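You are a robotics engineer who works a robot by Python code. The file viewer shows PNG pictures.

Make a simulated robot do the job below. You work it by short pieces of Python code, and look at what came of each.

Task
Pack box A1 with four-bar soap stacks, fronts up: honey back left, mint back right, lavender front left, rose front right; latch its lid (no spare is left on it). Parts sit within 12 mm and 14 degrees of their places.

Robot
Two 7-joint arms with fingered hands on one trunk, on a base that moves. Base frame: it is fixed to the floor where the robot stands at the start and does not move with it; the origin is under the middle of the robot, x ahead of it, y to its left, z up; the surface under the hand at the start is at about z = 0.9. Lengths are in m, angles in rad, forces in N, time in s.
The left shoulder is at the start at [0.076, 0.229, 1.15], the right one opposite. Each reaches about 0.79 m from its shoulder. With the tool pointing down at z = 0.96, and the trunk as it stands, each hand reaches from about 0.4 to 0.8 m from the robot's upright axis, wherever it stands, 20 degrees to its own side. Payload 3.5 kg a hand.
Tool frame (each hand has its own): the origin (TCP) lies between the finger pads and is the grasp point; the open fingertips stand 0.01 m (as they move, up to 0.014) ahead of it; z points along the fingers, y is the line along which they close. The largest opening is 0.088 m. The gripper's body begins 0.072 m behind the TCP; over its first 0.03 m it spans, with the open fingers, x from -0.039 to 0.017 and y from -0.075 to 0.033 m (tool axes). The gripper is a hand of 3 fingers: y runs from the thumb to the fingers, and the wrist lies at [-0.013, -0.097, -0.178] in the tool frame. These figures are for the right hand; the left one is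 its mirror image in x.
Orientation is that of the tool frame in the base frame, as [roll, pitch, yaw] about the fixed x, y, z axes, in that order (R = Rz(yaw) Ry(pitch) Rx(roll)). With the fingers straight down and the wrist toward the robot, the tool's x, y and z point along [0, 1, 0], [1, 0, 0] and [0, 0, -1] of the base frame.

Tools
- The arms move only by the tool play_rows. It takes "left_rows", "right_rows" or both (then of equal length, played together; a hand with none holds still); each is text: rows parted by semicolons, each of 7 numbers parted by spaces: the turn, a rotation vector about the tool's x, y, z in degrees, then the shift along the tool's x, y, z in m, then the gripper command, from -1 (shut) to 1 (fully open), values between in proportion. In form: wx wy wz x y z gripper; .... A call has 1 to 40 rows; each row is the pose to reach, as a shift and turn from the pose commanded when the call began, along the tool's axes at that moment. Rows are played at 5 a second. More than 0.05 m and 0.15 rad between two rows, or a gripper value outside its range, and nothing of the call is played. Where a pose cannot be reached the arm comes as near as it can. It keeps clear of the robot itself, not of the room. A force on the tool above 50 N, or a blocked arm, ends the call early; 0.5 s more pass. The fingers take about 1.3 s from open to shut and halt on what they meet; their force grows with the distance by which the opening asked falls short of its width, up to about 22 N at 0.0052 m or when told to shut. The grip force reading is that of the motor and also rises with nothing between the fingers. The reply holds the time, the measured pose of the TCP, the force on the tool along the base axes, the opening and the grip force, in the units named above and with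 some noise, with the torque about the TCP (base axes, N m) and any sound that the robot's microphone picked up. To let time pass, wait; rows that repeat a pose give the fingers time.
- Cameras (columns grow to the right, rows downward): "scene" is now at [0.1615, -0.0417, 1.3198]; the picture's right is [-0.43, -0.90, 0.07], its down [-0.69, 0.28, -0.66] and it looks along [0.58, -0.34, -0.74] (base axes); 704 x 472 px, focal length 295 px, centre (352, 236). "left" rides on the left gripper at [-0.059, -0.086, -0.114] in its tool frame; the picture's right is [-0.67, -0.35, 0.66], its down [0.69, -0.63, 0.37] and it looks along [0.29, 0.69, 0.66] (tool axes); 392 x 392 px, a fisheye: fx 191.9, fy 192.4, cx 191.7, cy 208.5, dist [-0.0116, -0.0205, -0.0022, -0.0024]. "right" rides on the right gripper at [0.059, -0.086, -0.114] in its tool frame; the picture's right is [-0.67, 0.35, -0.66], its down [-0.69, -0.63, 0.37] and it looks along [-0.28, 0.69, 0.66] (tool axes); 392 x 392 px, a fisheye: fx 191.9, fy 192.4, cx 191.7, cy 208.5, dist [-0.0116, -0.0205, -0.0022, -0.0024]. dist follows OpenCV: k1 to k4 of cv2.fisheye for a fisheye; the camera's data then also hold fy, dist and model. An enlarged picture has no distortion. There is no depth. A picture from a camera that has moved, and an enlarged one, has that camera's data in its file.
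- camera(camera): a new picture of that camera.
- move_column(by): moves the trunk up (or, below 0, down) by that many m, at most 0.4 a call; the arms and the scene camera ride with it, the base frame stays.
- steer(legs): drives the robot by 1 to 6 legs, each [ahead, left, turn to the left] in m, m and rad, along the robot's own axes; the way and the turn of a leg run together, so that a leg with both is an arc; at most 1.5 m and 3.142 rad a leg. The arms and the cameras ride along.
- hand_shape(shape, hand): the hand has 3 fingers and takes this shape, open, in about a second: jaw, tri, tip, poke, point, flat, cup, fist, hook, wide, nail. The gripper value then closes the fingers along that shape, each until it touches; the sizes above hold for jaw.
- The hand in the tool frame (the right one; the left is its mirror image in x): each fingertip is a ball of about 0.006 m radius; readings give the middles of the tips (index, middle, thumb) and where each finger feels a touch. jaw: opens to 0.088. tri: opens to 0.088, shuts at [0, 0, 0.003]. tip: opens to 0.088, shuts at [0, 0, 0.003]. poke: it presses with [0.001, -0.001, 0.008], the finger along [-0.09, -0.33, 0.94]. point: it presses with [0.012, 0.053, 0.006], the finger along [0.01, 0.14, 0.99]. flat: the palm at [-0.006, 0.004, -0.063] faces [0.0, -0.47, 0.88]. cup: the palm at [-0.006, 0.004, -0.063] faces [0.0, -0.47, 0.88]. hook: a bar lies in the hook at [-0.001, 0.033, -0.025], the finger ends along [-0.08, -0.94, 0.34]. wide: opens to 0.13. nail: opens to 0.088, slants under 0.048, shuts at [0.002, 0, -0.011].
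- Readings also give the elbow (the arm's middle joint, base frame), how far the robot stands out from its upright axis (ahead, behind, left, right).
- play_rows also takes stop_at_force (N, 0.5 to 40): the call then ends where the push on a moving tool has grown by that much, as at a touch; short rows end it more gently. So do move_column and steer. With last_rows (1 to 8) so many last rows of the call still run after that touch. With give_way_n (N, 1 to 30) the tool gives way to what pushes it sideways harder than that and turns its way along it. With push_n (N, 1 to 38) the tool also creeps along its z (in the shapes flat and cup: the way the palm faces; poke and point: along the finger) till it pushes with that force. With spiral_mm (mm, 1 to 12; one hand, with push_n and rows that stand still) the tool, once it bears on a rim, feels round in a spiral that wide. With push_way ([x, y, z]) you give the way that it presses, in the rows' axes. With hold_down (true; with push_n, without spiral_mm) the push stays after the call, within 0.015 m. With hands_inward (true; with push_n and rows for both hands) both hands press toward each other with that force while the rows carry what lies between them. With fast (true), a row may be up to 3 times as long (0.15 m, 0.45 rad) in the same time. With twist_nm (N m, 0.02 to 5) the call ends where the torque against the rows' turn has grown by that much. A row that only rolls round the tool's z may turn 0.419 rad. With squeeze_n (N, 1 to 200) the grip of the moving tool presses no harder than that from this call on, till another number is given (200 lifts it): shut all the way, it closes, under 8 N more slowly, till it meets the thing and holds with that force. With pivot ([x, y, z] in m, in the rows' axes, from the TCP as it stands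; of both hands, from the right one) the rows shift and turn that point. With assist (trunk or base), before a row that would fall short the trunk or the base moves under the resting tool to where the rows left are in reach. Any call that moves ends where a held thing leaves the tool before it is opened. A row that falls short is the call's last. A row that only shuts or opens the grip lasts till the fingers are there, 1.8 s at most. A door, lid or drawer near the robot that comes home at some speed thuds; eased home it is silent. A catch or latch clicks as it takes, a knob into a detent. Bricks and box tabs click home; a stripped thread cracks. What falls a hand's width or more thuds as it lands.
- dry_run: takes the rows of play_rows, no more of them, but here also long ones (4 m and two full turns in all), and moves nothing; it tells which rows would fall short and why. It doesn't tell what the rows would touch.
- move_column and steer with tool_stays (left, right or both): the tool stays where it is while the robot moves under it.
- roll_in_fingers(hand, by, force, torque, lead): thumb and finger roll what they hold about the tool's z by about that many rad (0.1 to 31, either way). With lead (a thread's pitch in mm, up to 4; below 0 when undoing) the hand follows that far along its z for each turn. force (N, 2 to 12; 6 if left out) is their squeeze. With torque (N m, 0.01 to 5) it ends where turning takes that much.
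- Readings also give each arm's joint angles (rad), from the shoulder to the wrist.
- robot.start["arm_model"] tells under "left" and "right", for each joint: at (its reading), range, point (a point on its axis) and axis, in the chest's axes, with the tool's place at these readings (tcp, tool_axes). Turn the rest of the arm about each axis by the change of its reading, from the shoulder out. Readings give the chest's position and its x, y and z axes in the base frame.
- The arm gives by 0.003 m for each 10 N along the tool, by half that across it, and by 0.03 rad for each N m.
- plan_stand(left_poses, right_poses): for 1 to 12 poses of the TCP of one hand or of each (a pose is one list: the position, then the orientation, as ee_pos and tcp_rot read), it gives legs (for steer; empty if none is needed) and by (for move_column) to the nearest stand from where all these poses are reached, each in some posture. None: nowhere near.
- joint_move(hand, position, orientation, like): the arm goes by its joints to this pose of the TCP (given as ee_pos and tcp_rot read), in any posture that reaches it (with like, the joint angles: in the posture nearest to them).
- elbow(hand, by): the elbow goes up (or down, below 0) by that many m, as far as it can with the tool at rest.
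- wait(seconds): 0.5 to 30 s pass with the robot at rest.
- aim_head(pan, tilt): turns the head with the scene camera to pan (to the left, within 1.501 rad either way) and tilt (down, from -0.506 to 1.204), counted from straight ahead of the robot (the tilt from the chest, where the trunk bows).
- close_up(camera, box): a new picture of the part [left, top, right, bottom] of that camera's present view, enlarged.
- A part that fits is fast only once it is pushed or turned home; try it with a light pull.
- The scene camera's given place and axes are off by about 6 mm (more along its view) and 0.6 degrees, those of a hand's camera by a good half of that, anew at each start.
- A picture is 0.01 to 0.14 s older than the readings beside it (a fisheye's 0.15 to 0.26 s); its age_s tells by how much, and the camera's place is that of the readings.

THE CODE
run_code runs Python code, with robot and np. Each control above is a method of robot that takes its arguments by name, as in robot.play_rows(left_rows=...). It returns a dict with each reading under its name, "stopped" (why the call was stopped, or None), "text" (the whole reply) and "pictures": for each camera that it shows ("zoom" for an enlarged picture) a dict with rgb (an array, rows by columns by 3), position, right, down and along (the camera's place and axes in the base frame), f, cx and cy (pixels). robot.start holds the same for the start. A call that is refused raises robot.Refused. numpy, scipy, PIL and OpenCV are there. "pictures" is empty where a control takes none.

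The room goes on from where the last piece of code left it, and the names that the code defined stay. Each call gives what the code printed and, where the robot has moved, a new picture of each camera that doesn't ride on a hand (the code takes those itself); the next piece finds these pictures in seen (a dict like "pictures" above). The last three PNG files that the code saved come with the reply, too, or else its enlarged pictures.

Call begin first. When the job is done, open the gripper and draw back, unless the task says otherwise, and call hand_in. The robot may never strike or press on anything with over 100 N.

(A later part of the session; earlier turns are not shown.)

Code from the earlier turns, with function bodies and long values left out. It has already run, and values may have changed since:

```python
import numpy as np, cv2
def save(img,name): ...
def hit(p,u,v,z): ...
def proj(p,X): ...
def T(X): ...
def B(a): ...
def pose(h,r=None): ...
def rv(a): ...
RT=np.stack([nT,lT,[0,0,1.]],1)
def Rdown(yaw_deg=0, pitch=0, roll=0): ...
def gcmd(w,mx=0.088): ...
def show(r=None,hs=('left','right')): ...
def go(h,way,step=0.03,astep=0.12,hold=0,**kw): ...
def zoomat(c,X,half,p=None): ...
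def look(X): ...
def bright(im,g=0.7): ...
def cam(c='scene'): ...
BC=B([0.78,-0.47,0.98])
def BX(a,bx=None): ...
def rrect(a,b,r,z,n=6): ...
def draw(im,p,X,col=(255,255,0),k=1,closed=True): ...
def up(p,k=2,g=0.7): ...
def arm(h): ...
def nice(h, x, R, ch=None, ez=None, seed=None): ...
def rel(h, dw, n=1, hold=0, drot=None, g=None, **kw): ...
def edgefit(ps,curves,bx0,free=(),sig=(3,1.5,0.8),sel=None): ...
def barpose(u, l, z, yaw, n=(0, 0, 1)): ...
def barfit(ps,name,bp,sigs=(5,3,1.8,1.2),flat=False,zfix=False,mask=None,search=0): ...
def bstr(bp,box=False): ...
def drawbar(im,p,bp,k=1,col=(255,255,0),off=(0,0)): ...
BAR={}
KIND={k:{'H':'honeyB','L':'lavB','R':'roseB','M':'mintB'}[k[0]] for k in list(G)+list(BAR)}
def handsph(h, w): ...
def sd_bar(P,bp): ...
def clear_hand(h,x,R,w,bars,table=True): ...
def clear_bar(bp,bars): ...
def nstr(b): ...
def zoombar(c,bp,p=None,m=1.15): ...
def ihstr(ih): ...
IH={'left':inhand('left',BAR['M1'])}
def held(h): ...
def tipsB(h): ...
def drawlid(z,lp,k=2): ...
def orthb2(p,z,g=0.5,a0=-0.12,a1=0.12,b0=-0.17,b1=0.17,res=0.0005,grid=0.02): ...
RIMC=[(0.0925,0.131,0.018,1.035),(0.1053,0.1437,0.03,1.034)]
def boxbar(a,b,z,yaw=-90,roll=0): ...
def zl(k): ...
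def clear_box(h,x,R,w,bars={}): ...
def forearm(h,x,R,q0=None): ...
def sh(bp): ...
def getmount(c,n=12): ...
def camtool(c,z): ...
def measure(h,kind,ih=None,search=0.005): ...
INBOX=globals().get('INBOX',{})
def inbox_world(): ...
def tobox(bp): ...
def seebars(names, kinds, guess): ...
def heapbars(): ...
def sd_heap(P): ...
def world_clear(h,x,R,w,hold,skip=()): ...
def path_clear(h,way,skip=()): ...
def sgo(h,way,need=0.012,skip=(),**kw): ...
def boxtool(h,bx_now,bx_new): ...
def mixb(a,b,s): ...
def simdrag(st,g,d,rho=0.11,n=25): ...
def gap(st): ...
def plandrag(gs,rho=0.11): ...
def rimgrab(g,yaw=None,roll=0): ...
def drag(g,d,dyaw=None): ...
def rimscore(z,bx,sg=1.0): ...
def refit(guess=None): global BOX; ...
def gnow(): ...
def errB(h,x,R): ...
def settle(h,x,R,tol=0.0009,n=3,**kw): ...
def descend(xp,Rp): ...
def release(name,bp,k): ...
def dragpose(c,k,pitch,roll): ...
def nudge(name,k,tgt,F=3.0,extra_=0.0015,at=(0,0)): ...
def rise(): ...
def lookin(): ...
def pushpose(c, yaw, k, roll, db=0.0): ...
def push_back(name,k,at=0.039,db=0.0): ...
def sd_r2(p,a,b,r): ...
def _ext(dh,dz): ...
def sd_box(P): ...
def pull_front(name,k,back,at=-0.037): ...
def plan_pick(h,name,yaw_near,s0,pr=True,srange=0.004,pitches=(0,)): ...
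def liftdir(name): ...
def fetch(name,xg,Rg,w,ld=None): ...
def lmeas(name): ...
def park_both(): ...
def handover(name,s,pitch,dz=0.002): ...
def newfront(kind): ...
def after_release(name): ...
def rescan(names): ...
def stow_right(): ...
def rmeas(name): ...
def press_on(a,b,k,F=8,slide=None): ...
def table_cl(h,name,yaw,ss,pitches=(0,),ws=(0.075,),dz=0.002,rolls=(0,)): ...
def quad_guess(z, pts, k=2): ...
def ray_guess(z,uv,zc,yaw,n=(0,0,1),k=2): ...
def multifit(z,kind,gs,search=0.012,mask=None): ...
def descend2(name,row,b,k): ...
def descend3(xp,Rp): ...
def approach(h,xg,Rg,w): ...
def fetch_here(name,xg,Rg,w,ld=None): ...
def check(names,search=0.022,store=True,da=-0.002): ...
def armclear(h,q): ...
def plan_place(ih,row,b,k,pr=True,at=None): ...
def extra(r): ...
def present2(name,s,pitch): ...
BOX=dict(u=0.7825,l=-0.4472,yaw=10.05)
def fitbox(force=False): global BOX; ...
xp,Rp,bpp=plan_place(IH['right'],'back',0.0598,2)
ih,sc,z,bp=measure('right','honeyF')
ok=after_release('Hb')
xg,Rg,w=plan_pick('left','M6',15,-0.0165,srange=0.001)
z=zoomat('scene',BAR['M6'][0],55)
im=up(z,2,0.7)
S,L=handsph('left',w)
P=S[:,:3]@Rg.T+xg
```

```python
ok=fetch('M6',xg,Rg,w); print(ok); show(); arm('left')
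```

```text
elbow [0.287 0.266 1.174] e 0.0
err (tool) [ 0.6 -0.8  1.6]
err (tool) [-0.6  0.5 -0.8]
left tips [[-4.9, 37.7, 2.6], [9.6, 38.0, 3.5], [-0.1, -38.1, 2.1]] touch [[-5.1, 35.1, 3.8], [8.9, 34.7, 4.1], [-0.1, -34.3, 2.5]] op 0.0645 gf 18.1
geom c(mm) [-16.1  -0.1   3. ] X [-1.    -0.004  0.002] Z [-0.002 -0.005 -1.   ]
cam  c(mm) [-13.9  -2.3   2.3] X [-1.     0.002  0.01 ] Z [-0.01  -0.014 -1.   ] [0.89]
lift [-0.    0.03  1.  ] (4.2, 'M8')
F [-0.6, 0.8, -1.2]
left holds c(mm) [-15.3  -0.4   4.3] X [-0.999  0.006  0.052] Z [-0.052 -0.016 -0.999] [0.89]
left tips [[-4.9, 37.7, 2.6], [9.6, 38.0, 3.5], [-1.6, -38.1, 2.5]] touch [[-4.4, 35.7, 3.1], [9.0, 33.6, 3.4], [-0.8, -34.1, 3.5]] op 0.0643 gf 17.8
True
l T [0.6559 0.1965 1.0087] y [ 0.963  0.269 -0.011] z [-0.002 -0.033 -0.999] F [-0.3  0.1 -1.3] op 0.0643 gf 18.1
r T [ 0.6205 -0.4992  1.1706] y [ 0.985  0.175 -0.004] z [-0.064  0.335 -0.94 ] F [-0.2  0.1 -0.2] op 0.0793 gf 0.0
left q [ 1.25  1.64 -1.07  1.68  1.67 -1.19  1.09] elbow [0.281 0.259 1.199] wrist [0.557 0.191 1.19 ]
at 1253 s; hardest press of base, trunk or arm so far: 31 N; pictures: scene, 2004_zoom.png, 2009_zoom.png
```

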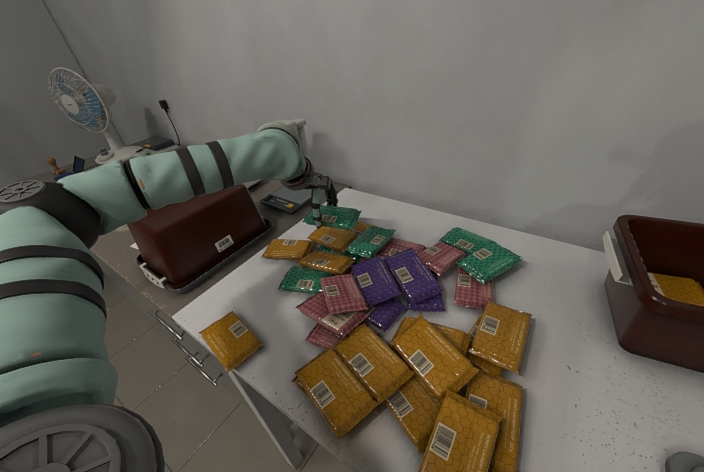

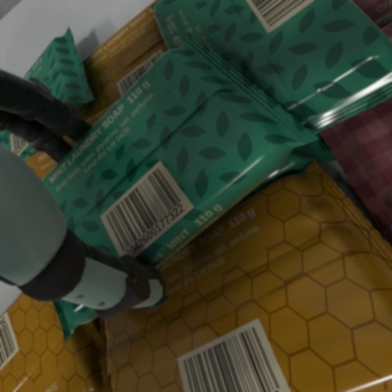

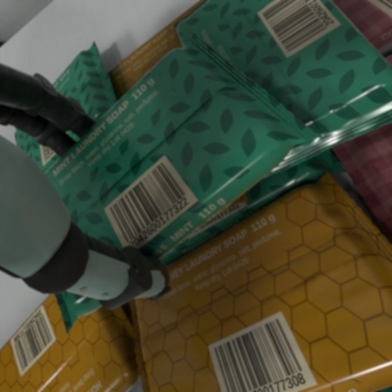

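```python
present('M6',-0.0148,9); handover('M6',-0.0148,9,dz=0.0015); rmeas('M6'); park_both(); rmeas('M6'); look(BC); im=fitbox()
xp,Rp,bpp=descend2('M6','back',-0.0598,2)
```

```text
left holds c(mm) [-15.3  -0.4   4.3] X [-0.999  0.006  0.052] Z [-0.052 -0.016 -0.998] [0.89]
left q [ 1.19  1.02 -0.66  2.15  0.89 -0.6   2.5 ] elbow [0.399 0.185 1.099] wrist [ 0.498 -0.066  1.2  ]
left holds c(mm) [-14.4  -0.7   4.9] X [-0.997 -0.013  0.068] Z [-0.068 -0.006 -0.998] [0.92]
finger gap 5.2
err [-0.8  0.3 -0.2]
right tips [[5.6, 38.8, 3.2], [-9.4, 37.9, 3.5], [-0.1, -37.6, 3.2]] touch [[5.2, 34.5, 2.7], [-9.2, 35.5, 3.8], [0.2, -34.3, 2.2]] op 0.0646 gf 19.2
right holds c(mm) [-13.9  -0.4  -3.6] X [0.99  0.037 0.137] Z [ 0.137  0.003 -0.99 ] [0.94] tips mid y 0.3
right holds c(mm) [-13.4  -0.2  -2.3] X [0.996 0.039 0.081] Z [ 0.082  0.    -0.996] [0.97] tips mid y 0.4
box diff [ 0.2 -0.4  0.2] 
right holds c(mm) [-13.6  -0.2  -2.1] X [0.998 0.035 0.047] Z [ 0.048  0.001 -0.999] [0.97] tips mid y 0.6
plan a,dz,roll,pitch [26.7  5.1  0.1  0. ] min 2.0 [(1.2, 'R2', 'ttip'), (2.0, 'box', 'middle'), (2.6, 'M2', 'ftip'), (7.0, 'box', 'ftip')] forearm (40.4, 0.0002, array([ 0.454, -0.619,  1.137]))
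at 1286 s; hardest press of base, trunk or arm so far: 31 N; pictures: scene, 2044_zoom.png, 2048_zoom.png, 2053_zoom.png
```

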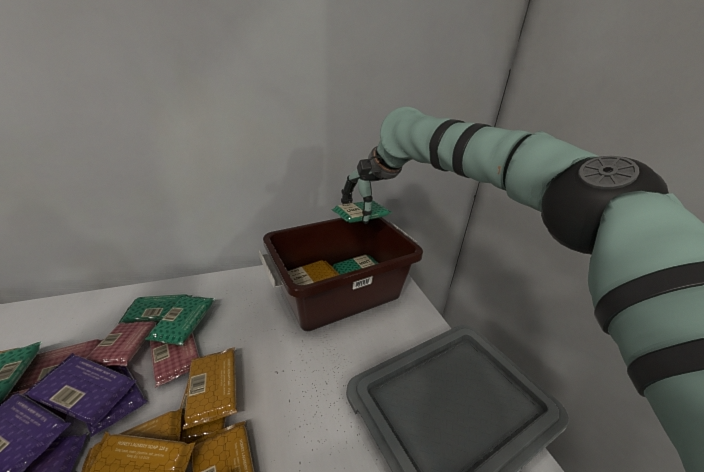

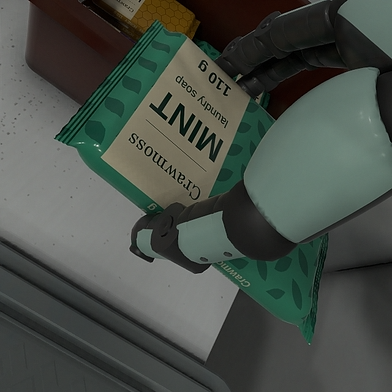

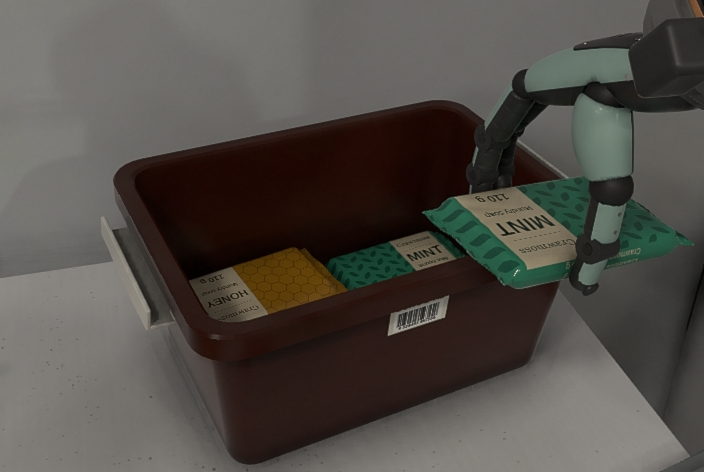

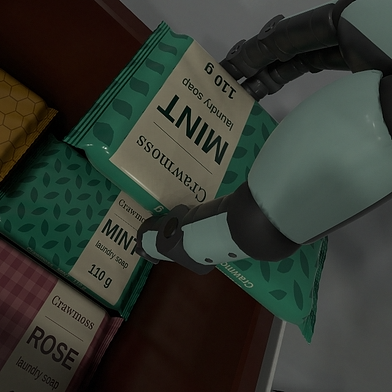

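```python
descend3(xp,Rp)
ih,sc,z,bp=measure('right','mintF'); print(ihstr(ih),sc,bstr(bp,True))
release('M6',bpp,2); ok=after_release('M6'); print(ok)
if ok:
    push_back('M6',2,0.0385); rise(); lookin(); fitbox(); check(['Hb','M6'])
```

```text
forearm (42.2, 0.0003, array([ 0.459, -0.597,  1.204]))
at release [-1.1  0.2 -0.3] [-0.  -0.1 -0.1] [ 0.8 -0.2 -0.6] forearm (41.4, 0.0001, array([ 0.458, -0.597,  1.206]))
c(mm) [-13.9  -0.5  -1.6] X [1.    0.023 0.003] Z [ 0.003  0.005 -1.   ] [0.97] c [ 0.0255 -0.0602  0.9484] yaw 90.5 n [ 0.002 -0.043  0.999]
right tips [[4.4, 40.4, 3.2], [-9.6, 41.7, 3.1], [-0.4, -41.2, 2.1]] touch [] op 0.0683 gf 0.1
landed [ 26.3 -60.4 944.5] yaw 90.4 [-0.008 -0.003  1.   ] [0.68]
True
push M6 12.2 roll 1.0 clear 4.4 forearm 45.2 43.0
end [-0.   0.6 -0.8] [-0.3  0.  -0.3] [-0.2 -0.4  0.4]
box diff [0.6 0.2 0.3] 
Hb a,b [38.8 59.1] raw [ 41.   59.3 943.5] (z 943.5) yaw 94.0 n [0.01  0.006 1.   ] [0.94]
M6 a,b [ 39.  -60.5] raw [ 40.8 -60.4 945. ] (z 943.5) yaw 91.6 n [-0.012  0.004  1.   ] [0.97]
at 1316 s; hardest press of base, trunk or arm so far: 31 N; pictures: scene, in.png
```

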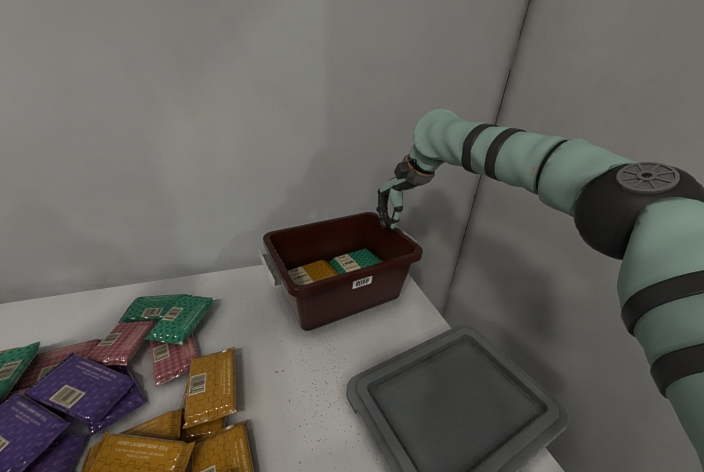

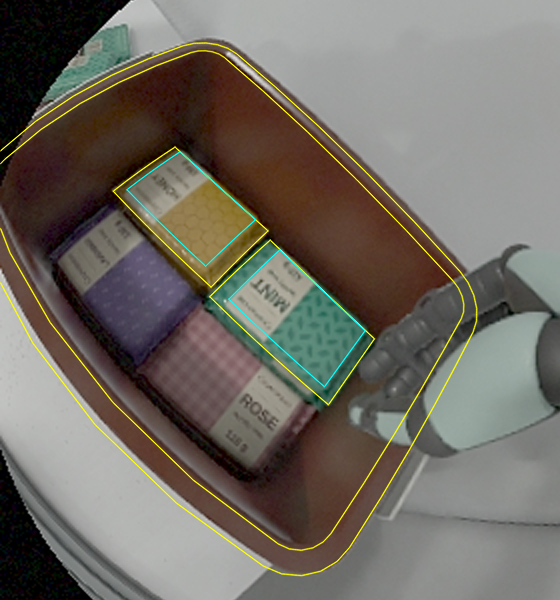

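```python
stow_right(); look(B([0.62,0.0,0.93])); rescan(['R5','R3','L3','L2'])
table_cl('left','L2',-33,(-0.03,-0.017,-0.008,0,0.008,0.017,0.03),(0,),(0.073,))
table_cl('left','L3',-39,(-0.03,-0.017,0,0.017,0.03),(0,),(0.073,))
for n in('L2','L3'): print(n,clear_bar(BAR[n],{k:b for k,b in heapbars().items() if k!=n})[:4])
z=zoomat('scene',B([0.62,0.0,0.925]),80); im=up(z,2,0.55); ZM=z
save(im,'a.png')
```

```text
R5 across [-0.2 -0.  -0.2] along 0.2 turn 0.1 [0.87] 
R3 across [-0.9  1.   0.1] along 4.2 turn 1.4 [0.84] 
L3 across [-0.4  0.2 -0.2] along -0.7 turn 0.2 [0.87] 
L2 across [-0.2  0.  -0.2] along -1.8 turn 0.2 [0.86] 
s -0.030 p 0 r 0 w 0.073 [(-8.6, 'L3', 'ttip'), (-4.7, 'R5', 'ftip')] | shut [(-9.2, 'L3', 'ttip'), (-5.3, 'R5', 'ftip')]
s -0.017 p 0 r 0 w 0.073 [(-10.6, 'L3', 'ttip'), (-6.6, 'R5', 'ftip')] | shut [(-9.8, 'L3', 'ttip'), (-5.0, 'R5', 'ftip')]
s -0.008 p 0 r 0 w 0.073 [(-9.9, 'L3', 'ttip'), (-6.9, 'R5', 'ftip')] | shut [(-7.8, 'L3', 'ttip'), (-5.4, 'R5', 'ftip')]
s 0.000 p 0 r 0 w 0.073 [(-9.4, 'L3', 'thumb'), (-6.1, 'R5', 'ftip')] | shut [(-6.3, 'L3', 'thumb'), (-2.9, 'R5', 'ftip')]
s 0.008 p 0 r 0 w 0.073 [(-8.9, 'L3', 'thumb'), (-3.6, 'R5', 'ftip')] | shut [(-5.8, 'L3', 'thumb'), (-3.0, 'R5', 'ftip')]
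s 0.017 p 0 r 0 w 0.073 [(-8.6, 'L3', 'thumb'), (-4.3, 'R5', 'ftip')] | shut [(-5.7, 'L3', 'thumb'), (-1.3, 'R5', 'ftip')]
s 0.030 p 0 r 0 w 0.073 [(-5.3, 'L3', 'thumb'), (-0.2, 'R5', 'ftip')] | shut [(-3.7, 'L3', 'thumb'), (3.1, 'R5', 'ftip')]
s -0.030 p 0 r 0 w 0.073 [(-11.9, 'R3', 'ttip'), (-10.5, 'L2', 'index')] | shut [(-10.2, 'L2', 'index'), (-8.6, 'R3', 'ttip')]
s -0.017 p 0 r 0 w 0.073 [(-12.2, 'L2', 'index'), (-11.7, 'R3', 'ttip')] | shut [(-12.0, 'L2', 'index'), (-9.5, 'R3', 'thumb')]
s 0.000 p 0 r 0 w 0.073 [(-13.2, 'R3', 'thumb'), (-11.4, 'L2', 'ftip')] | shut [(-11.4, 'R3', 'thumb'), (-9.2, 'L2', 'index')]
s 0.017 p 0 r 0 w 0.073 [(-12.7, 'R3', 'thumb'), (-11.9, 'L2', 'ftip')] | shut [(-11.4, 'R3', 'thumb'), (-8.4, 'L2', 'ftip')]
s 0.030 p 0 r 0 w 0.073 [(-14.4, 'R3', 'thumb'), (-10.3, 'L2', 'ftip')] | shut [(-13.4, 'R3', 'thumb'), (-7.0, 'L2', 'ftip')]
L2 [(1.6, 'L3'), (1.7, 'R5'), (18.6, 'R6'), (22.3, 'R7')]
L3 [(1.9, 'R3'), (2.8, 'L2'), (3.7, 'M8'), (12.6, 'R4')]
at 1320 s; hardest press of base, trunk or arm so far: 31 N; pictures: scene, scan.png, a.png
```

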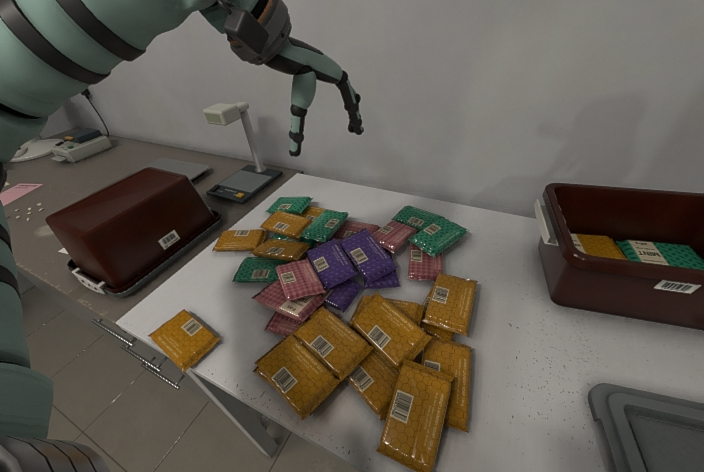

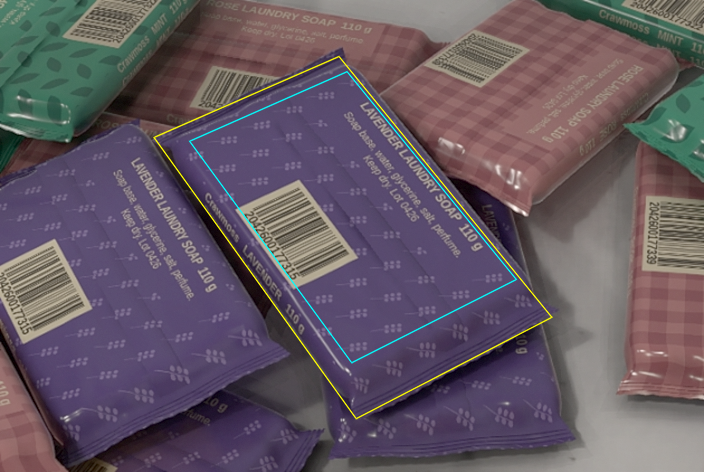

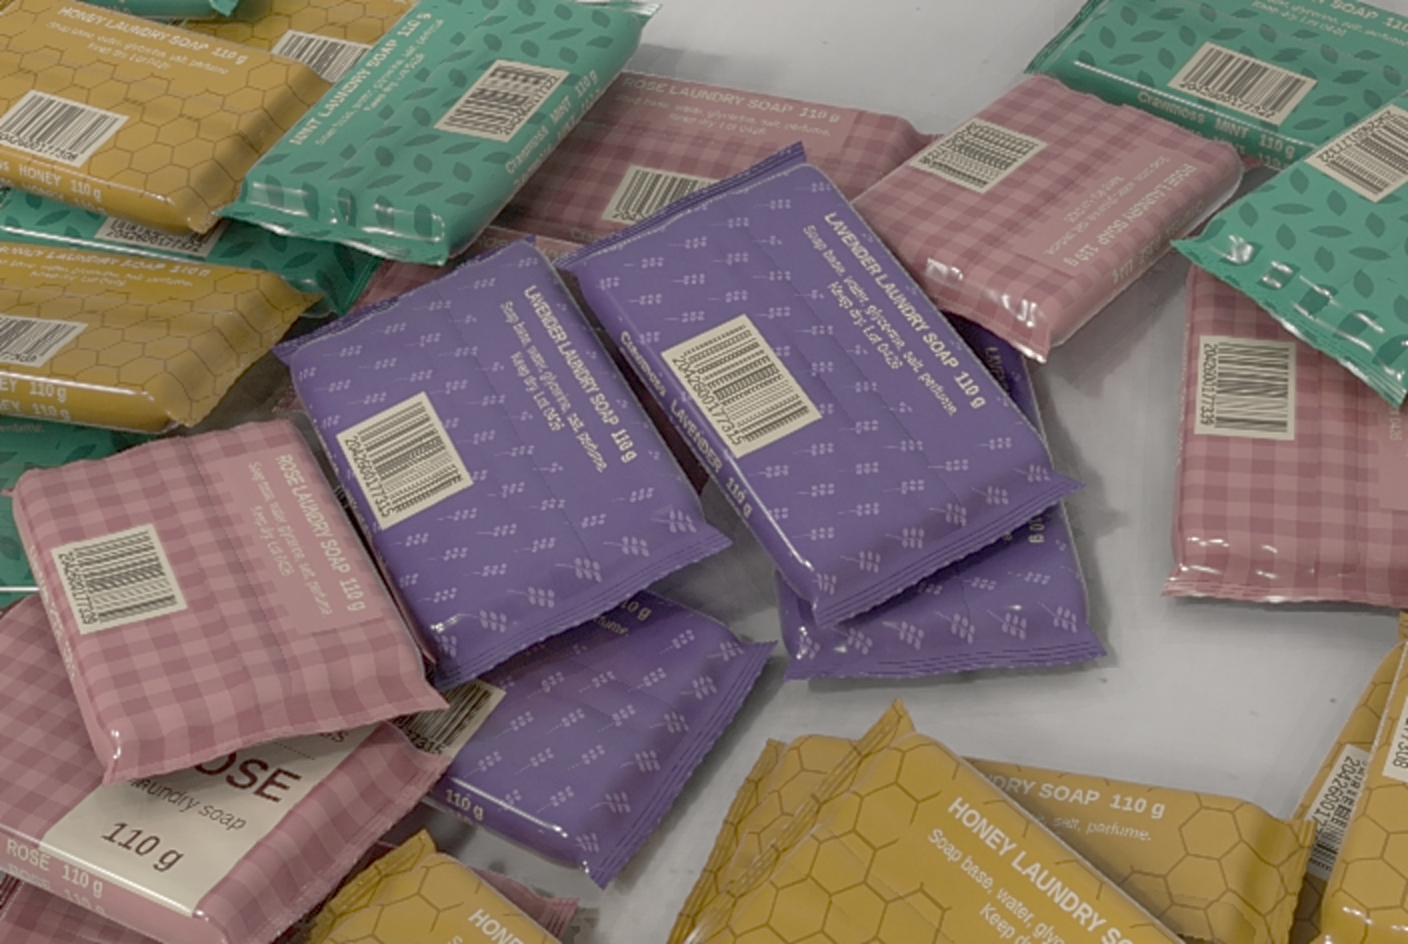

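```python
z=ZM; im=up(z,2,0.55)
bp,sc=multifit(z,'lavB',[barpose(u,l,0.908,yw) for u,l,yw in((0.65,-0.04,-148),(0.645,-0.045,-155))],search=0.012,mask=lambda gx,gy:(gx>0.03)|(gy>0.018)); print('L5',bstr(bp),sc); drawbar(im,z,bp,2)
X=[T(hit(z,u/2,v/2,0.908)) for u,v in((783,680),(1105,655),(775,642),(603,887))]; print(np.round(X,4))
d=X[1]-X[0]; c=(X[0]+X[1])/2; yw=np.degrees(np.arctan2(d[1],d[0]))-90; c=c-0.0585*np.array([np.cos(np.radians(yw)),np.sin(np.radians(yw)),0]); print('L5',c,yw,np.linalg.norm(d)); BAR['L5']=barpose(c[0],c[1],0.908,yw); KIND['L5']='lavB'
d=X[2]-X[3]; c=(X[2]+X[3])/2; yw=np.degrees(np.arctan2(d[1],d[0]))-90; c=c-0.0585*np.array([np.cos(np.radians(yw)),np.sin(np.radians(yw)),0]); print('L6',c,yw,np.linalg.norm(d)); BAR['L6']=barpose(c[0],c[1],0.908,yw); KIND['L6']='lavB'
im=up(z,2,0.55)
for n in('L5','L6','R5','L3','L2'): drawbar(im,z,BAR[n],2)
save(im,'a.png')
bp=sh(BAR['L2']); Xa=bp[1][:,0]; print('axis',T(Xa).round(3))
oth={k:sh(b) for k,b in heapbars().items() if k!='L2' and np.linalg.norm(b[0]-bp[0])<0.2}
Rpush=Rdown(-19); WP=0.004; S,L=handsph('left',WP)
x=bp[0]-Xa*0.09-[0,0,0.009]
for i in range(60):
    dd=(sd_bar(S[:,:3]@Rpush.T+x,bp)-S[:,3]).min()
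    if dd<1e-4: break
    x=x+Xa*dd
xc=x; print('contact',T(xc))
for t in(-0.008,0,0.01,0.02,0.03,0.04,0.05): print(t,T(xc+Xa*t).round(3),clear_hand('left',xc+Xa*t,Rpush,WP,oth)[:3],clear_bar((bp[0]+Xa*t,bp[1]),oth)[:3])
print(nstr(nice('left',xc,Rpush)))
```

```text
L5 c [ 0.6337 -0.0578  0.913 ] yaw -149.2 n [-0.017 -0.022  1.   ] [0.24]
[[ 0.5844 -0.0345  0.908 ]
 [ 0.6176 -0.095   0.908 ]
 [ 0.5933 -0.0285  0.908 ]
 [ 0.5224 -0.0235  0.908 ]]
L5 [ 0.6523 -0.0366  0.908 ] -151.21622208552455 0.06902035858090869
L6 [0.562  0.0324 0.908 ] -94.06817102107271 0.07099929357113581
axis [-0.524 -0.825 -0.212]
contact [0.6848 0.0436 0.9391]
-0.008 [0.689 0.05  0.941] [(12.2, 'R6', 'ftip'), (13.4, 'L3', 'thumb'), (23.1, 'M8', 'ftip')] [(0.3, 'L5'), (1.0, 'L3'), (1.8, 'R5')]
0 [0.685 0.044 0.939] [(10.5, 'R6', 'ftip'), (13.2, 'L3', 'thumb'), (21.1, 'R5', 'ftip')] [(-1.3, 'L5'), (1.6, 'L3'), (1.7, 'R5')]
0.01 [0.68  0.035 0.937] [(9.3, 'R6', 'ftip'), (13.2, 'L3', 'thumb'), (13.8, 'R5', 'index')] [(-3.4, 'L5'), (1.9, 'R5'), (2.4, 'L3')]
0.02 [0.674 0.027 0.935] [(7.9, 'L5', 'ftip'), (8.5, 'R5', 'index'), (10.7, 'R6', 'ftip')] [(-5.5, 'L5'), (1.8, 'R5'), (3.1, 'L3')]
0.03 [0.669 0.019 0.933] [(4.2, 'L5', 'ftip'), (8.5, 'R5', 'index'), (13.9, 'L3', 'thumb')] [(-6.0, 'L5'), (2.1, 'R5'), (3.7, 'L3')]
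0.04 [0.664 0.011 0.931] [(2.1, 'L5', 'ftip'), (7.3, 'R5', 'middle'), (14.6, 'L3', 'thumb')] [(-5.8, 'L5'), (4.4, 'L3'), (4.8, 'R5')]
0.05 [0.659 0.002 0.928] [(-0.0, 'L5', 'ftip'), (8.7, 'R5', 'middle'), (15.4, 'L3', 'thumb')] [(-5.8, 'L5'), (5.2, 'L3'), (7.5, 'R5')]
[ 1.2   1.31 -1.04  1.68  1.6  -1.04  0.67] elbow [0.35 0.23 1.14] mg 1.03
at 1320 s; hardest press of base, trunk or arm so far: 31 N; pictures: a.png
```

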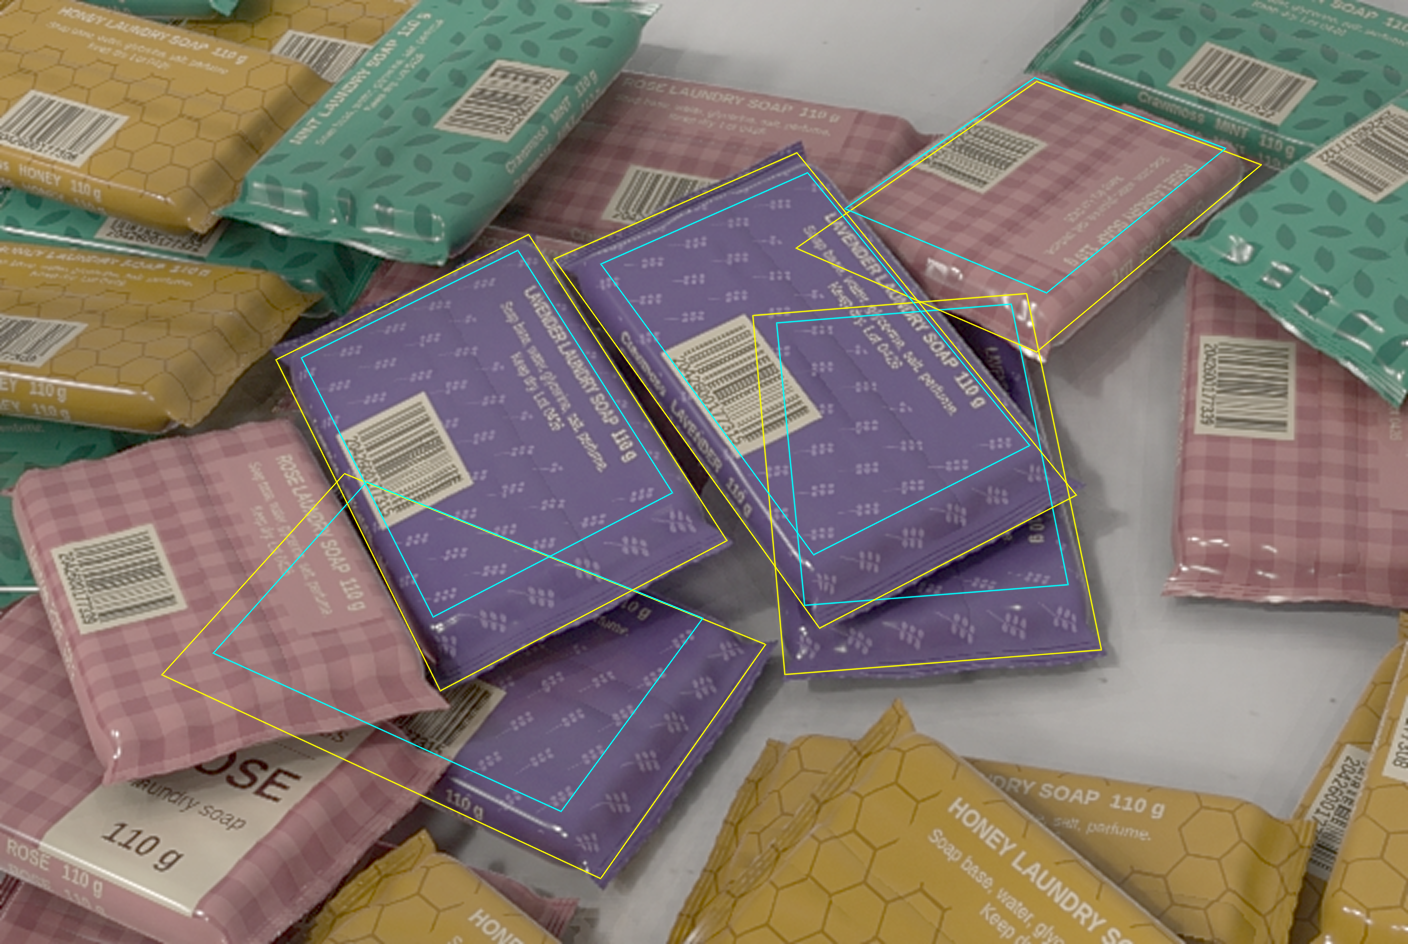

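```python
xs=xc-Xa*0.008; xs[2]=xc[2]
sgo('left',[(np.r_[xs[:2],1.08],Rpush,gcmd(WP)),(np.r_[xs[:2],1.0],Rpush,None)],need=0.012,hold=1); arm('left')
go('left',(xs+[0,0,0.02],Rpush,None),step=0.012,hold=1); settle('left',xs+[0,0,0.02],Rpush,tol=0.0012)
r=go('left',(xs,Rpush,None),step=0.004,stop_at_force=3); assert not r['stopped']; settle('left',xs,Rpush,tol=0.0012,n=2)
xe=xc+Xa*0.046; xe[2]=0.9308
r=go('left',(xe,Rpush,None),step=0.003,stop_at_force=4); print('err',((pose('left')[0]-xe)@RT*1000).round(1))
rel('left',-Xa*0.004+[0,0,0.002],n=1); rel('left',[0,0,0.05],n=5)
sgo('left',(B([0.60,0.10,1.12]),Rdown(-25),gcmd(0.078)),need=0.005)
g=barpose(0.625,-0.05,0.924,-122); z=zoombar('scene',g,m=1.5); bp,sc=barfit(z,'lavB',g,search=0.015); print(bstr(bp),sc); save(drawbar(bright(z['rgb']).copy(),z,bp),'a.png'); L2n=bp
```

```text
left q [ 1.36  1.38 -1.09  1.66  1.78 -1.12  0.62] elbow [0.345 0.233 1.178] wrist [0.599 0.097 1.182]
STOPPED: stopped in row 18 (left hand): the force on the tool changed by as much as was asked; the commanded pose now lies on the row's line, as far along as the tool got
err [4.7 5.3 2.9]
c [ 0.6244 -0.0451  0.9314] yaw -118.6 n [-0.015 -0.176  0.984] [0.86]
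at 1336 s; hardest press of base, trunk or arm so far: 31 N; pictures: scene, a.png
```

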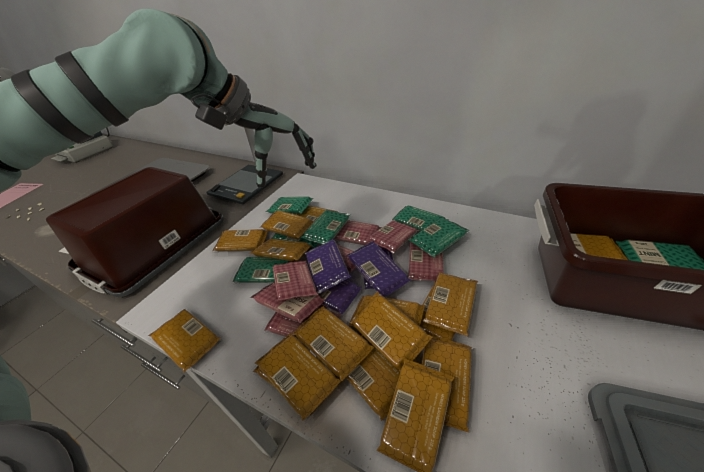

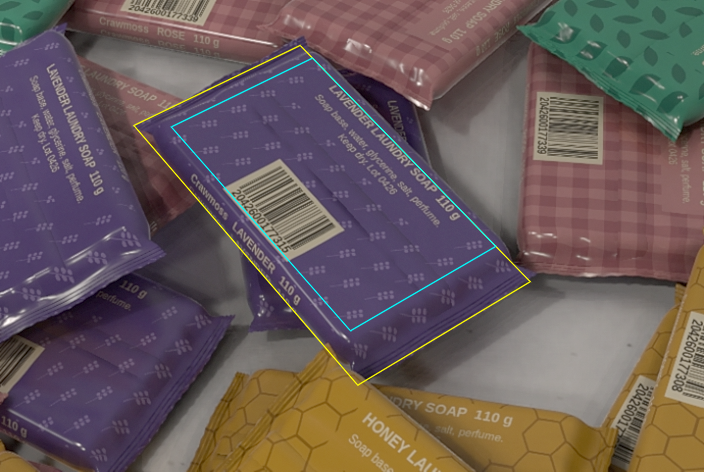

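```python
BAR['L2']=L2n; rescan(['R5','R7','Hd','L3','L2'])
table_cl('left','L2',-29,(0.010,0.016,0.02,-0.016),(0,),(0.076,))
print(clear_bar(BAR['L2'],{k:b for k,b in heapbars().items() if k!='L2'})[:4])
xg,Rg,w=plan_pick('left','L2',-29,0.0165,srange=0.001)
z=zoomat('scene',BAR['L2'][0],70); im=up(z,2,0.55)
for n in('L2','L5','R5'): drawbar(im,z,BAR[n],2)
S,L=handsph('left',w); P=S[:,:3]@Rg.T+xg
for c,r_,lb in zip(P,S[:,3],L):
    if lb in('ftip','ttip'): uv=proj(z,c)*2; rr=r_*z['f']*2/np.linalg.norm(c-z['position']); cv2.circle(im,(int(uv[0]),int(uv[1])),int(rr),(255,0,0),1)
save(im,'a.png')
```

```text
R5 across [ 0.  -0.4 -0.2] along -0.3 turn 0.1 [0.87] 
R7 across [-0.  -0.5 -0.1] along 5.2 turn 1.0 [0.55] MOVED c [ 0.7081 -0.1176  0.9042] yaw -165.3 n [-0.016  0.008  1.   ]
Hd across [ 0.4 -0.6  0.1] along 0.4 turn 0.6 [0.9] 
L3 across [-7.  6. -2.] along -6.2 turn 10.6 [0.87] MOVED c [0.5945 0.051  0.9307] yaw -135.4 n [-0.211  0.226  0.951]
L2 across [-0.1 -0.  -0.1] along -0.2 turn 0.1 [0.85] 
s 0.010 p 0 r 0 w 0.076 [(3.3, 'L5', 'ftip'), (13.9, 'L6', 'ttip')] | shut [(2.8, 'L5', 'ftip'), (15.1, 'L6', 'ttip')]
s 0.016 p 0 r 0 w 0.076 [(4.4, 'L5', 'ftip'), (11.1, 'R7', 'ftip')] | shut [(2.4, 'L5', 'ftip'), (14.2, 'R7', 'ftip')]
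s 0.020 p 0 r 0 w 0.076 [(4.9, 'L5', 'ftip'), (8.5, 'R7', 'ftip')] | shut [(2.8, 'L5', 'ftip'), (11.4, 'R7', 'ftip')]
s -0.016 p 0 r 0 w 0.076 [(0.2, 'R5', 'ftip'), (2.4, 'L3', 'ttip')] | shut [(4.5, 'R5', 'ftip'), (4.8, 'L5', 'ftip')]
[(0.6, 'L5'), (9.9, 'L3'), (11.6, 'R5'), (15.8, 'L6')]
L2 s 0.017 pitch 0 dz 0.0020 w 0.079 dy 0.000 (3.4, 'L5', 'ftip') cloud 46.8 (0) | [ 1.29  1.19 -1.13  2.02  1.41 -1.34  1.06] elbow [0.38 0.21 1.13] mg 0.69
at 1336 s; hardest press of base, trunk or arm so far: 31 N; pictures: scan.png, a.png
```

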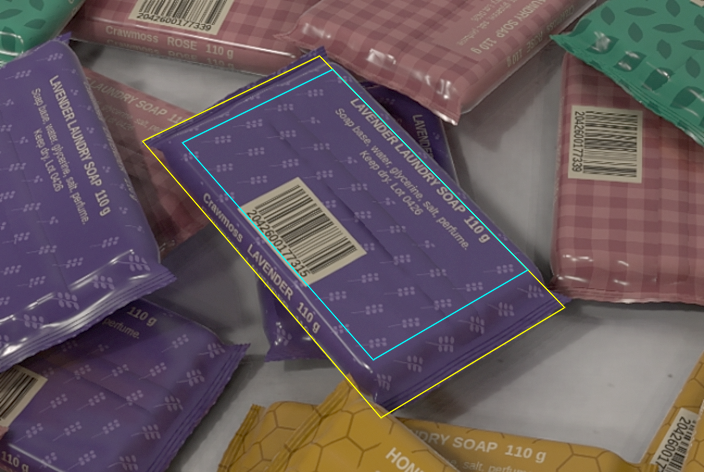

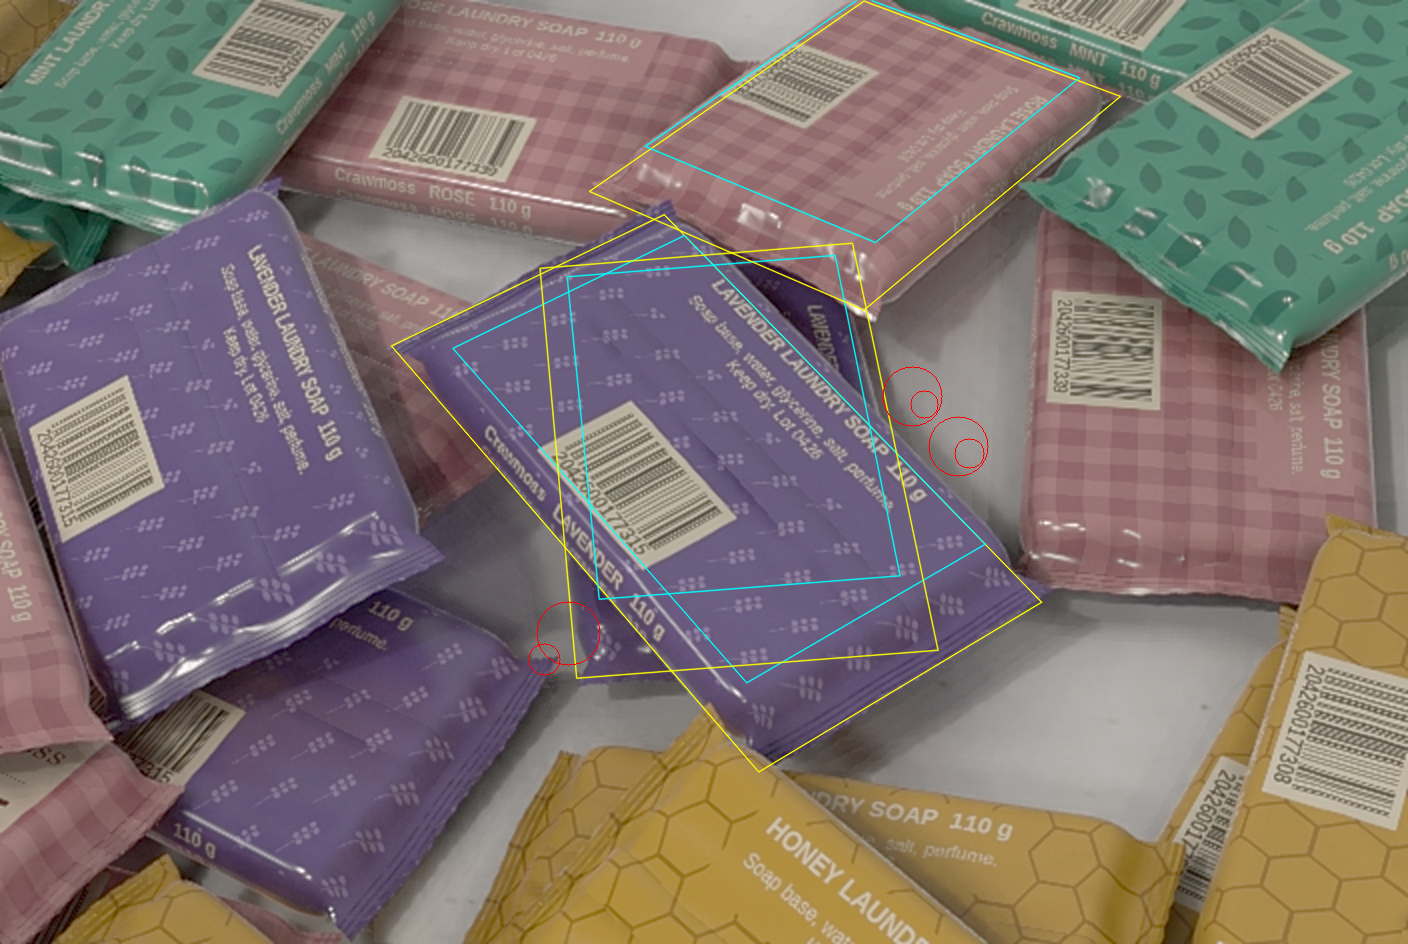

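```python
BAR['R7']=barpose(0.7045,-0.1178,0.908,-165.2)
ok=fetch('L2',xg,Rg,w); print(ok); show(); arm('left')
```

```text
elbow [0.382 0.207 1.146] e 0.0
err (tool) [-0.9 -1.5 -0.6]
err (tool) [-0.3  0.5 -0.1]
left tips [[-4.9, 39.7, 3.9], [9.5, 38.4, 3.0], [-0.1, -36.2, 3.4]] touch [[-4.4, 35.9, 3.9], [9.6, 35.7, 3.6], [0.1, -32.4, 3.1]] op 0.0672 gf 18.3
geom c(mm) [16.7  1.4  2.2] X [-1.    -0.001 -0.   ] Z [ 0.    -0.001 -1.   ]
cam  c(mm) [17.2 -2.1  1.4] X [-1.    -0.006  0.004] Z [-0.004 -0.009 -1.   ] [0.79]
lift [-0.01 -0.18  0.98] (4.6, 'L5')
F [-0.5, -0.3, -1.3]
left holds c(mm) [16.6  0.6  3. ] X [-1.    -0.013 -0.005] Z [ 0.005 -0.005 -1.   ] [0.76]
left tips [[-4.2, 38.0, 3.6], [9.5, 38.4, 3.0], [0.6, -37.1, 3.0]] touch [[-4.6, 34.6, 3.9], [9.4, 35.6, 2.6], [1.4, -33.5, 3.4]] op 0.0661 gf 17.7
True
l T [ 0.617  -0.0646  0.9957] y [ 0.882 -0.466 -0.071] z [ 0.014  0.176 -0.984] F [-0.9 -0.4 -0.3] op 0.0654 gf 18.5
r T [ 0.6161 -0.4983  1.1704] y [ 0.983  0.183 -0.002] z [-0.065  0.336 -0.94 ] F [ 0.7 -0.3 -0.1] op 0.0809 gf 0.1
left q [ 1.48  1.25 -1.15  2.04  1.61 -1.41  1.06] elbow [0.381 0.202 1.182] wrist [ 0.532 -0.037  1.182]
at 1349 s; hardest press of base, trunk or arm so far: 31 N; pictures: scene, 2149_zoom.png, 2154_zoom.png
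```

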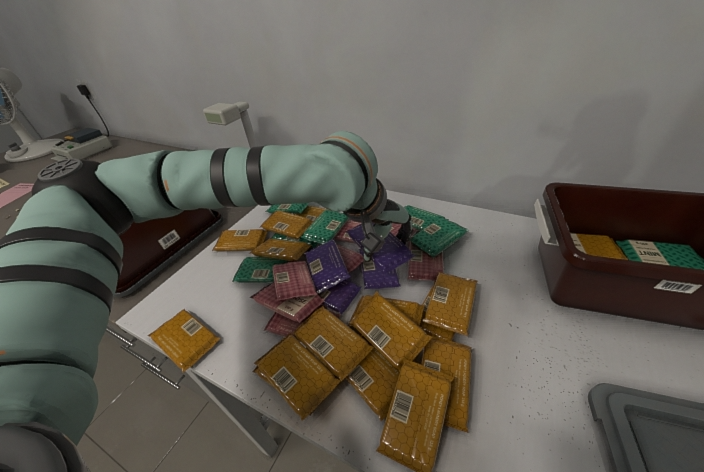

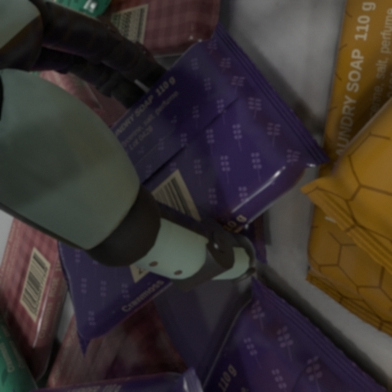

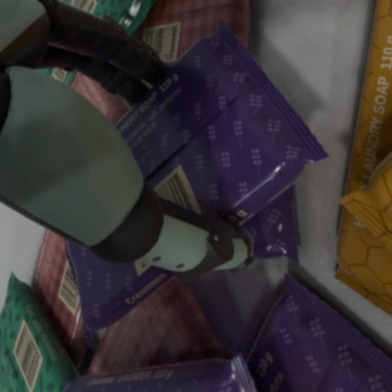

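```python
present('L2',0.0142,3); handover('L2',0.0142,3,dz=0.0015); rmeas('L2'); park_both(); rmeas('L2'); look(BC); im=fitbox()
xp,Rp,bpp=descend2('L2','front',0.0605,2)
```

```text
left holds c(mm) [16.   0.3  3. ] X [-1.    -0.004 -0.018] Z [ 0.018 -0.007 -1.   ] [0.76]
left q [ 1.27  1.04 -0.65  2.11  1.02 -0.63  2.46] elbow [0.402 0.179 1.121] wrist [ 0.5   -0.066  1.233]
left holds c(mm) [16.   0.6  3.1] X [-1.    -0.014 -0.027] Z [ 0.027 -0.002 -1.   ] [0.82]
finger gap 5.4
err [ 0.6 -0.1  1.1]
right tips [[5.4, 38.1, 3.4], [-8.7, 38.2, 3.1], [0.2, -37.4, 3.4]] touch [[4.9, 34.7, 2.3], [-9.6, 35.1, 3.2], [1.2, -33.8, 1.2]] op 0.0639 gf 19.2
right holds c(mm) [12.9  1.5  0.1] X [0.996 0.025 0.08 ] Z [ 0.08   0.002 -0.997] [0.9] tips mid y 0.4
right holds c(mm) [13.1  1.6  0.9] X [0.993 0.027 0.113] Z [ 0.113  0.003 -0.994] [0.96] tips mid y 0.1
box diff [0.9 0.3 0.3] 
right holds c(mm) [12.7  1.2  1. ] X [0.992 0.007 0.127] Z [ 0.127  0.002 -0.992] [0.96] tips mid y 0.3
plan a,dz,roll,pitch [-33.5  22.7   0.   -0. ] min 1.1 [(1.1, 'box', 'thumb'), (1.5, 'Hb', 'ftip'), (1.7, 'box', 'ttip'), (15.8, 'box', 'palm')] forearm (58.3, 0.0001, array([ 0.436, -0.648,  1.157]))
at 1381 s; hardest press of base, trunk or arm so far: 31 N; pictures: scene, 2189_zoom.png, 2193_zoom.png, 2198_zoom.png
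```

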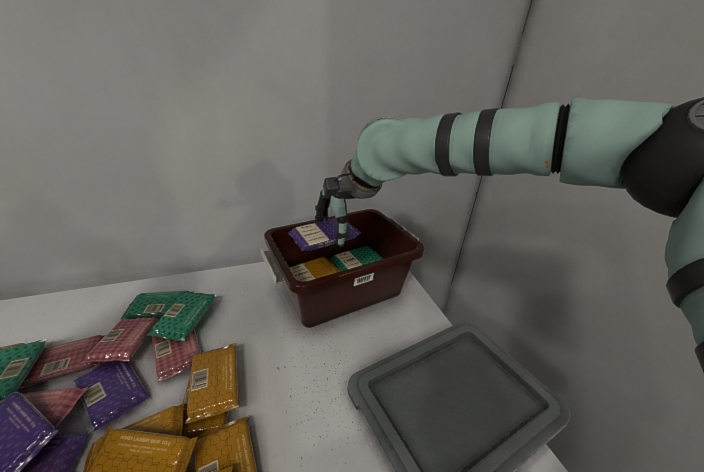

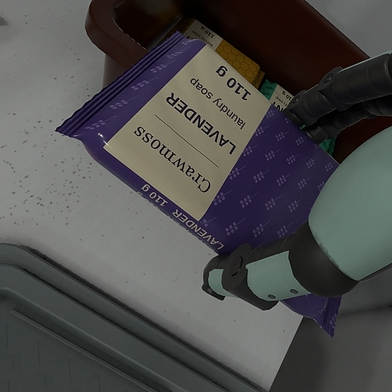

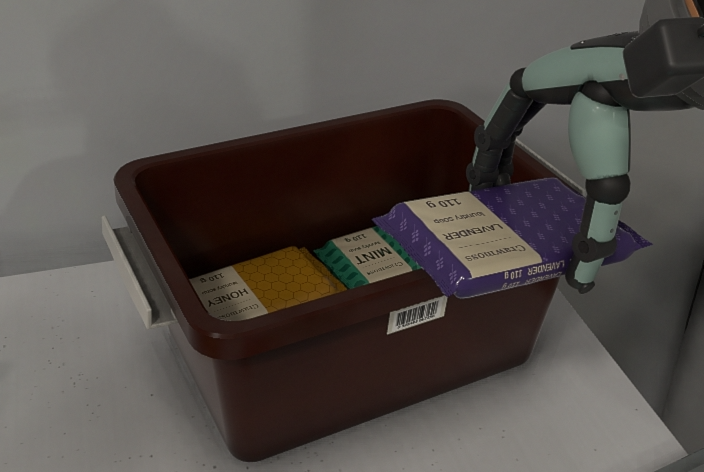

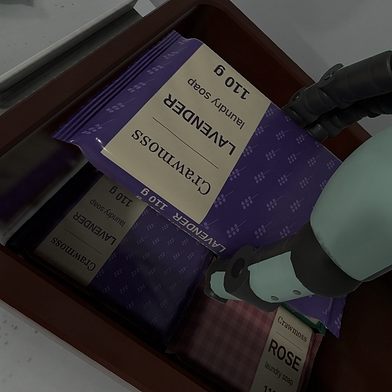

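```python
xp,Rp,bpp=plan_place(IH['right'],'front',0.0598,2); descend3(xp,Rp)
ih,sc,z,bp=measure('right','lavF'); print(ihstr(ih),sc,bstr(bp,True))
release('L2',bpp,2); ok=after_release('L2'); print(ok)
rise(); lookin(); fitbox(); check(['Hb','M6','L2'])
```

```text
plan a,dz,roll,pitch [-33.5  22.7   0.   -0. ] min 1.1 [(1.1, 'box', 'thumb'), (1.5, 'Hb', 'ftip'), (1.7, 'box', 'ttip'), (15.8, 'box', 'palm')] forearm (58.3, 0.0001, array([ 0.435, -0.648,  1.157]))
forearm (58.3, 0.0002, array([ 0.436, -0.602,  1.266]))
at release [0.  2.5 1.4] [ 0.1 -0.3 -0.3] [-0.3 -0.3 -0.9] forearm (59.3, 0.0001, array([ 0.437, -0.6  ,  1.271]))
c(mm) [12.8  1.3  1.2] X [0.989 0.022 0.148] Z [ 0.148  0.001 -0.989] [0.83] c [-0.0322  0.0626  0.9681] yaw 88.7 n [-0.007  0.021  1.   ]
right tips [[5.0, 40.4, 4.4], [-9.2, 40.3, 3.7], [-0.1, -40.0, 3.0]] touch [] op 0.069 gf 0.1
landed [-33.6  59.5 946.1] yaw 89.6 [-0.001  0.033  0.999] [0.66]
True
box diff [0.6 0.  0.1] 
Hb a,b [37.4 60.5] raw [ 39.4  60.5 944.5] (z 943.5) yaw 93.8 n [0.009 0.005 1.   ] [0.94]
M6 a,b [ 37.2 -59.3] raw [ 38.8 -59.3 946.1] (z 943.5) yaw 91.6 n [-0.013  0.003  1.   ] [0.97]
L2 a,b [-35.5  62. ] raw [-33.4  62.2 943.3] (z 943.5) yaw 89.6 n [-0.004  0.03   1.   ] [0.92]
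at 1398 s; hardest press of base, trunk or arm so far: 31 N; pictures: scene, in.png
```

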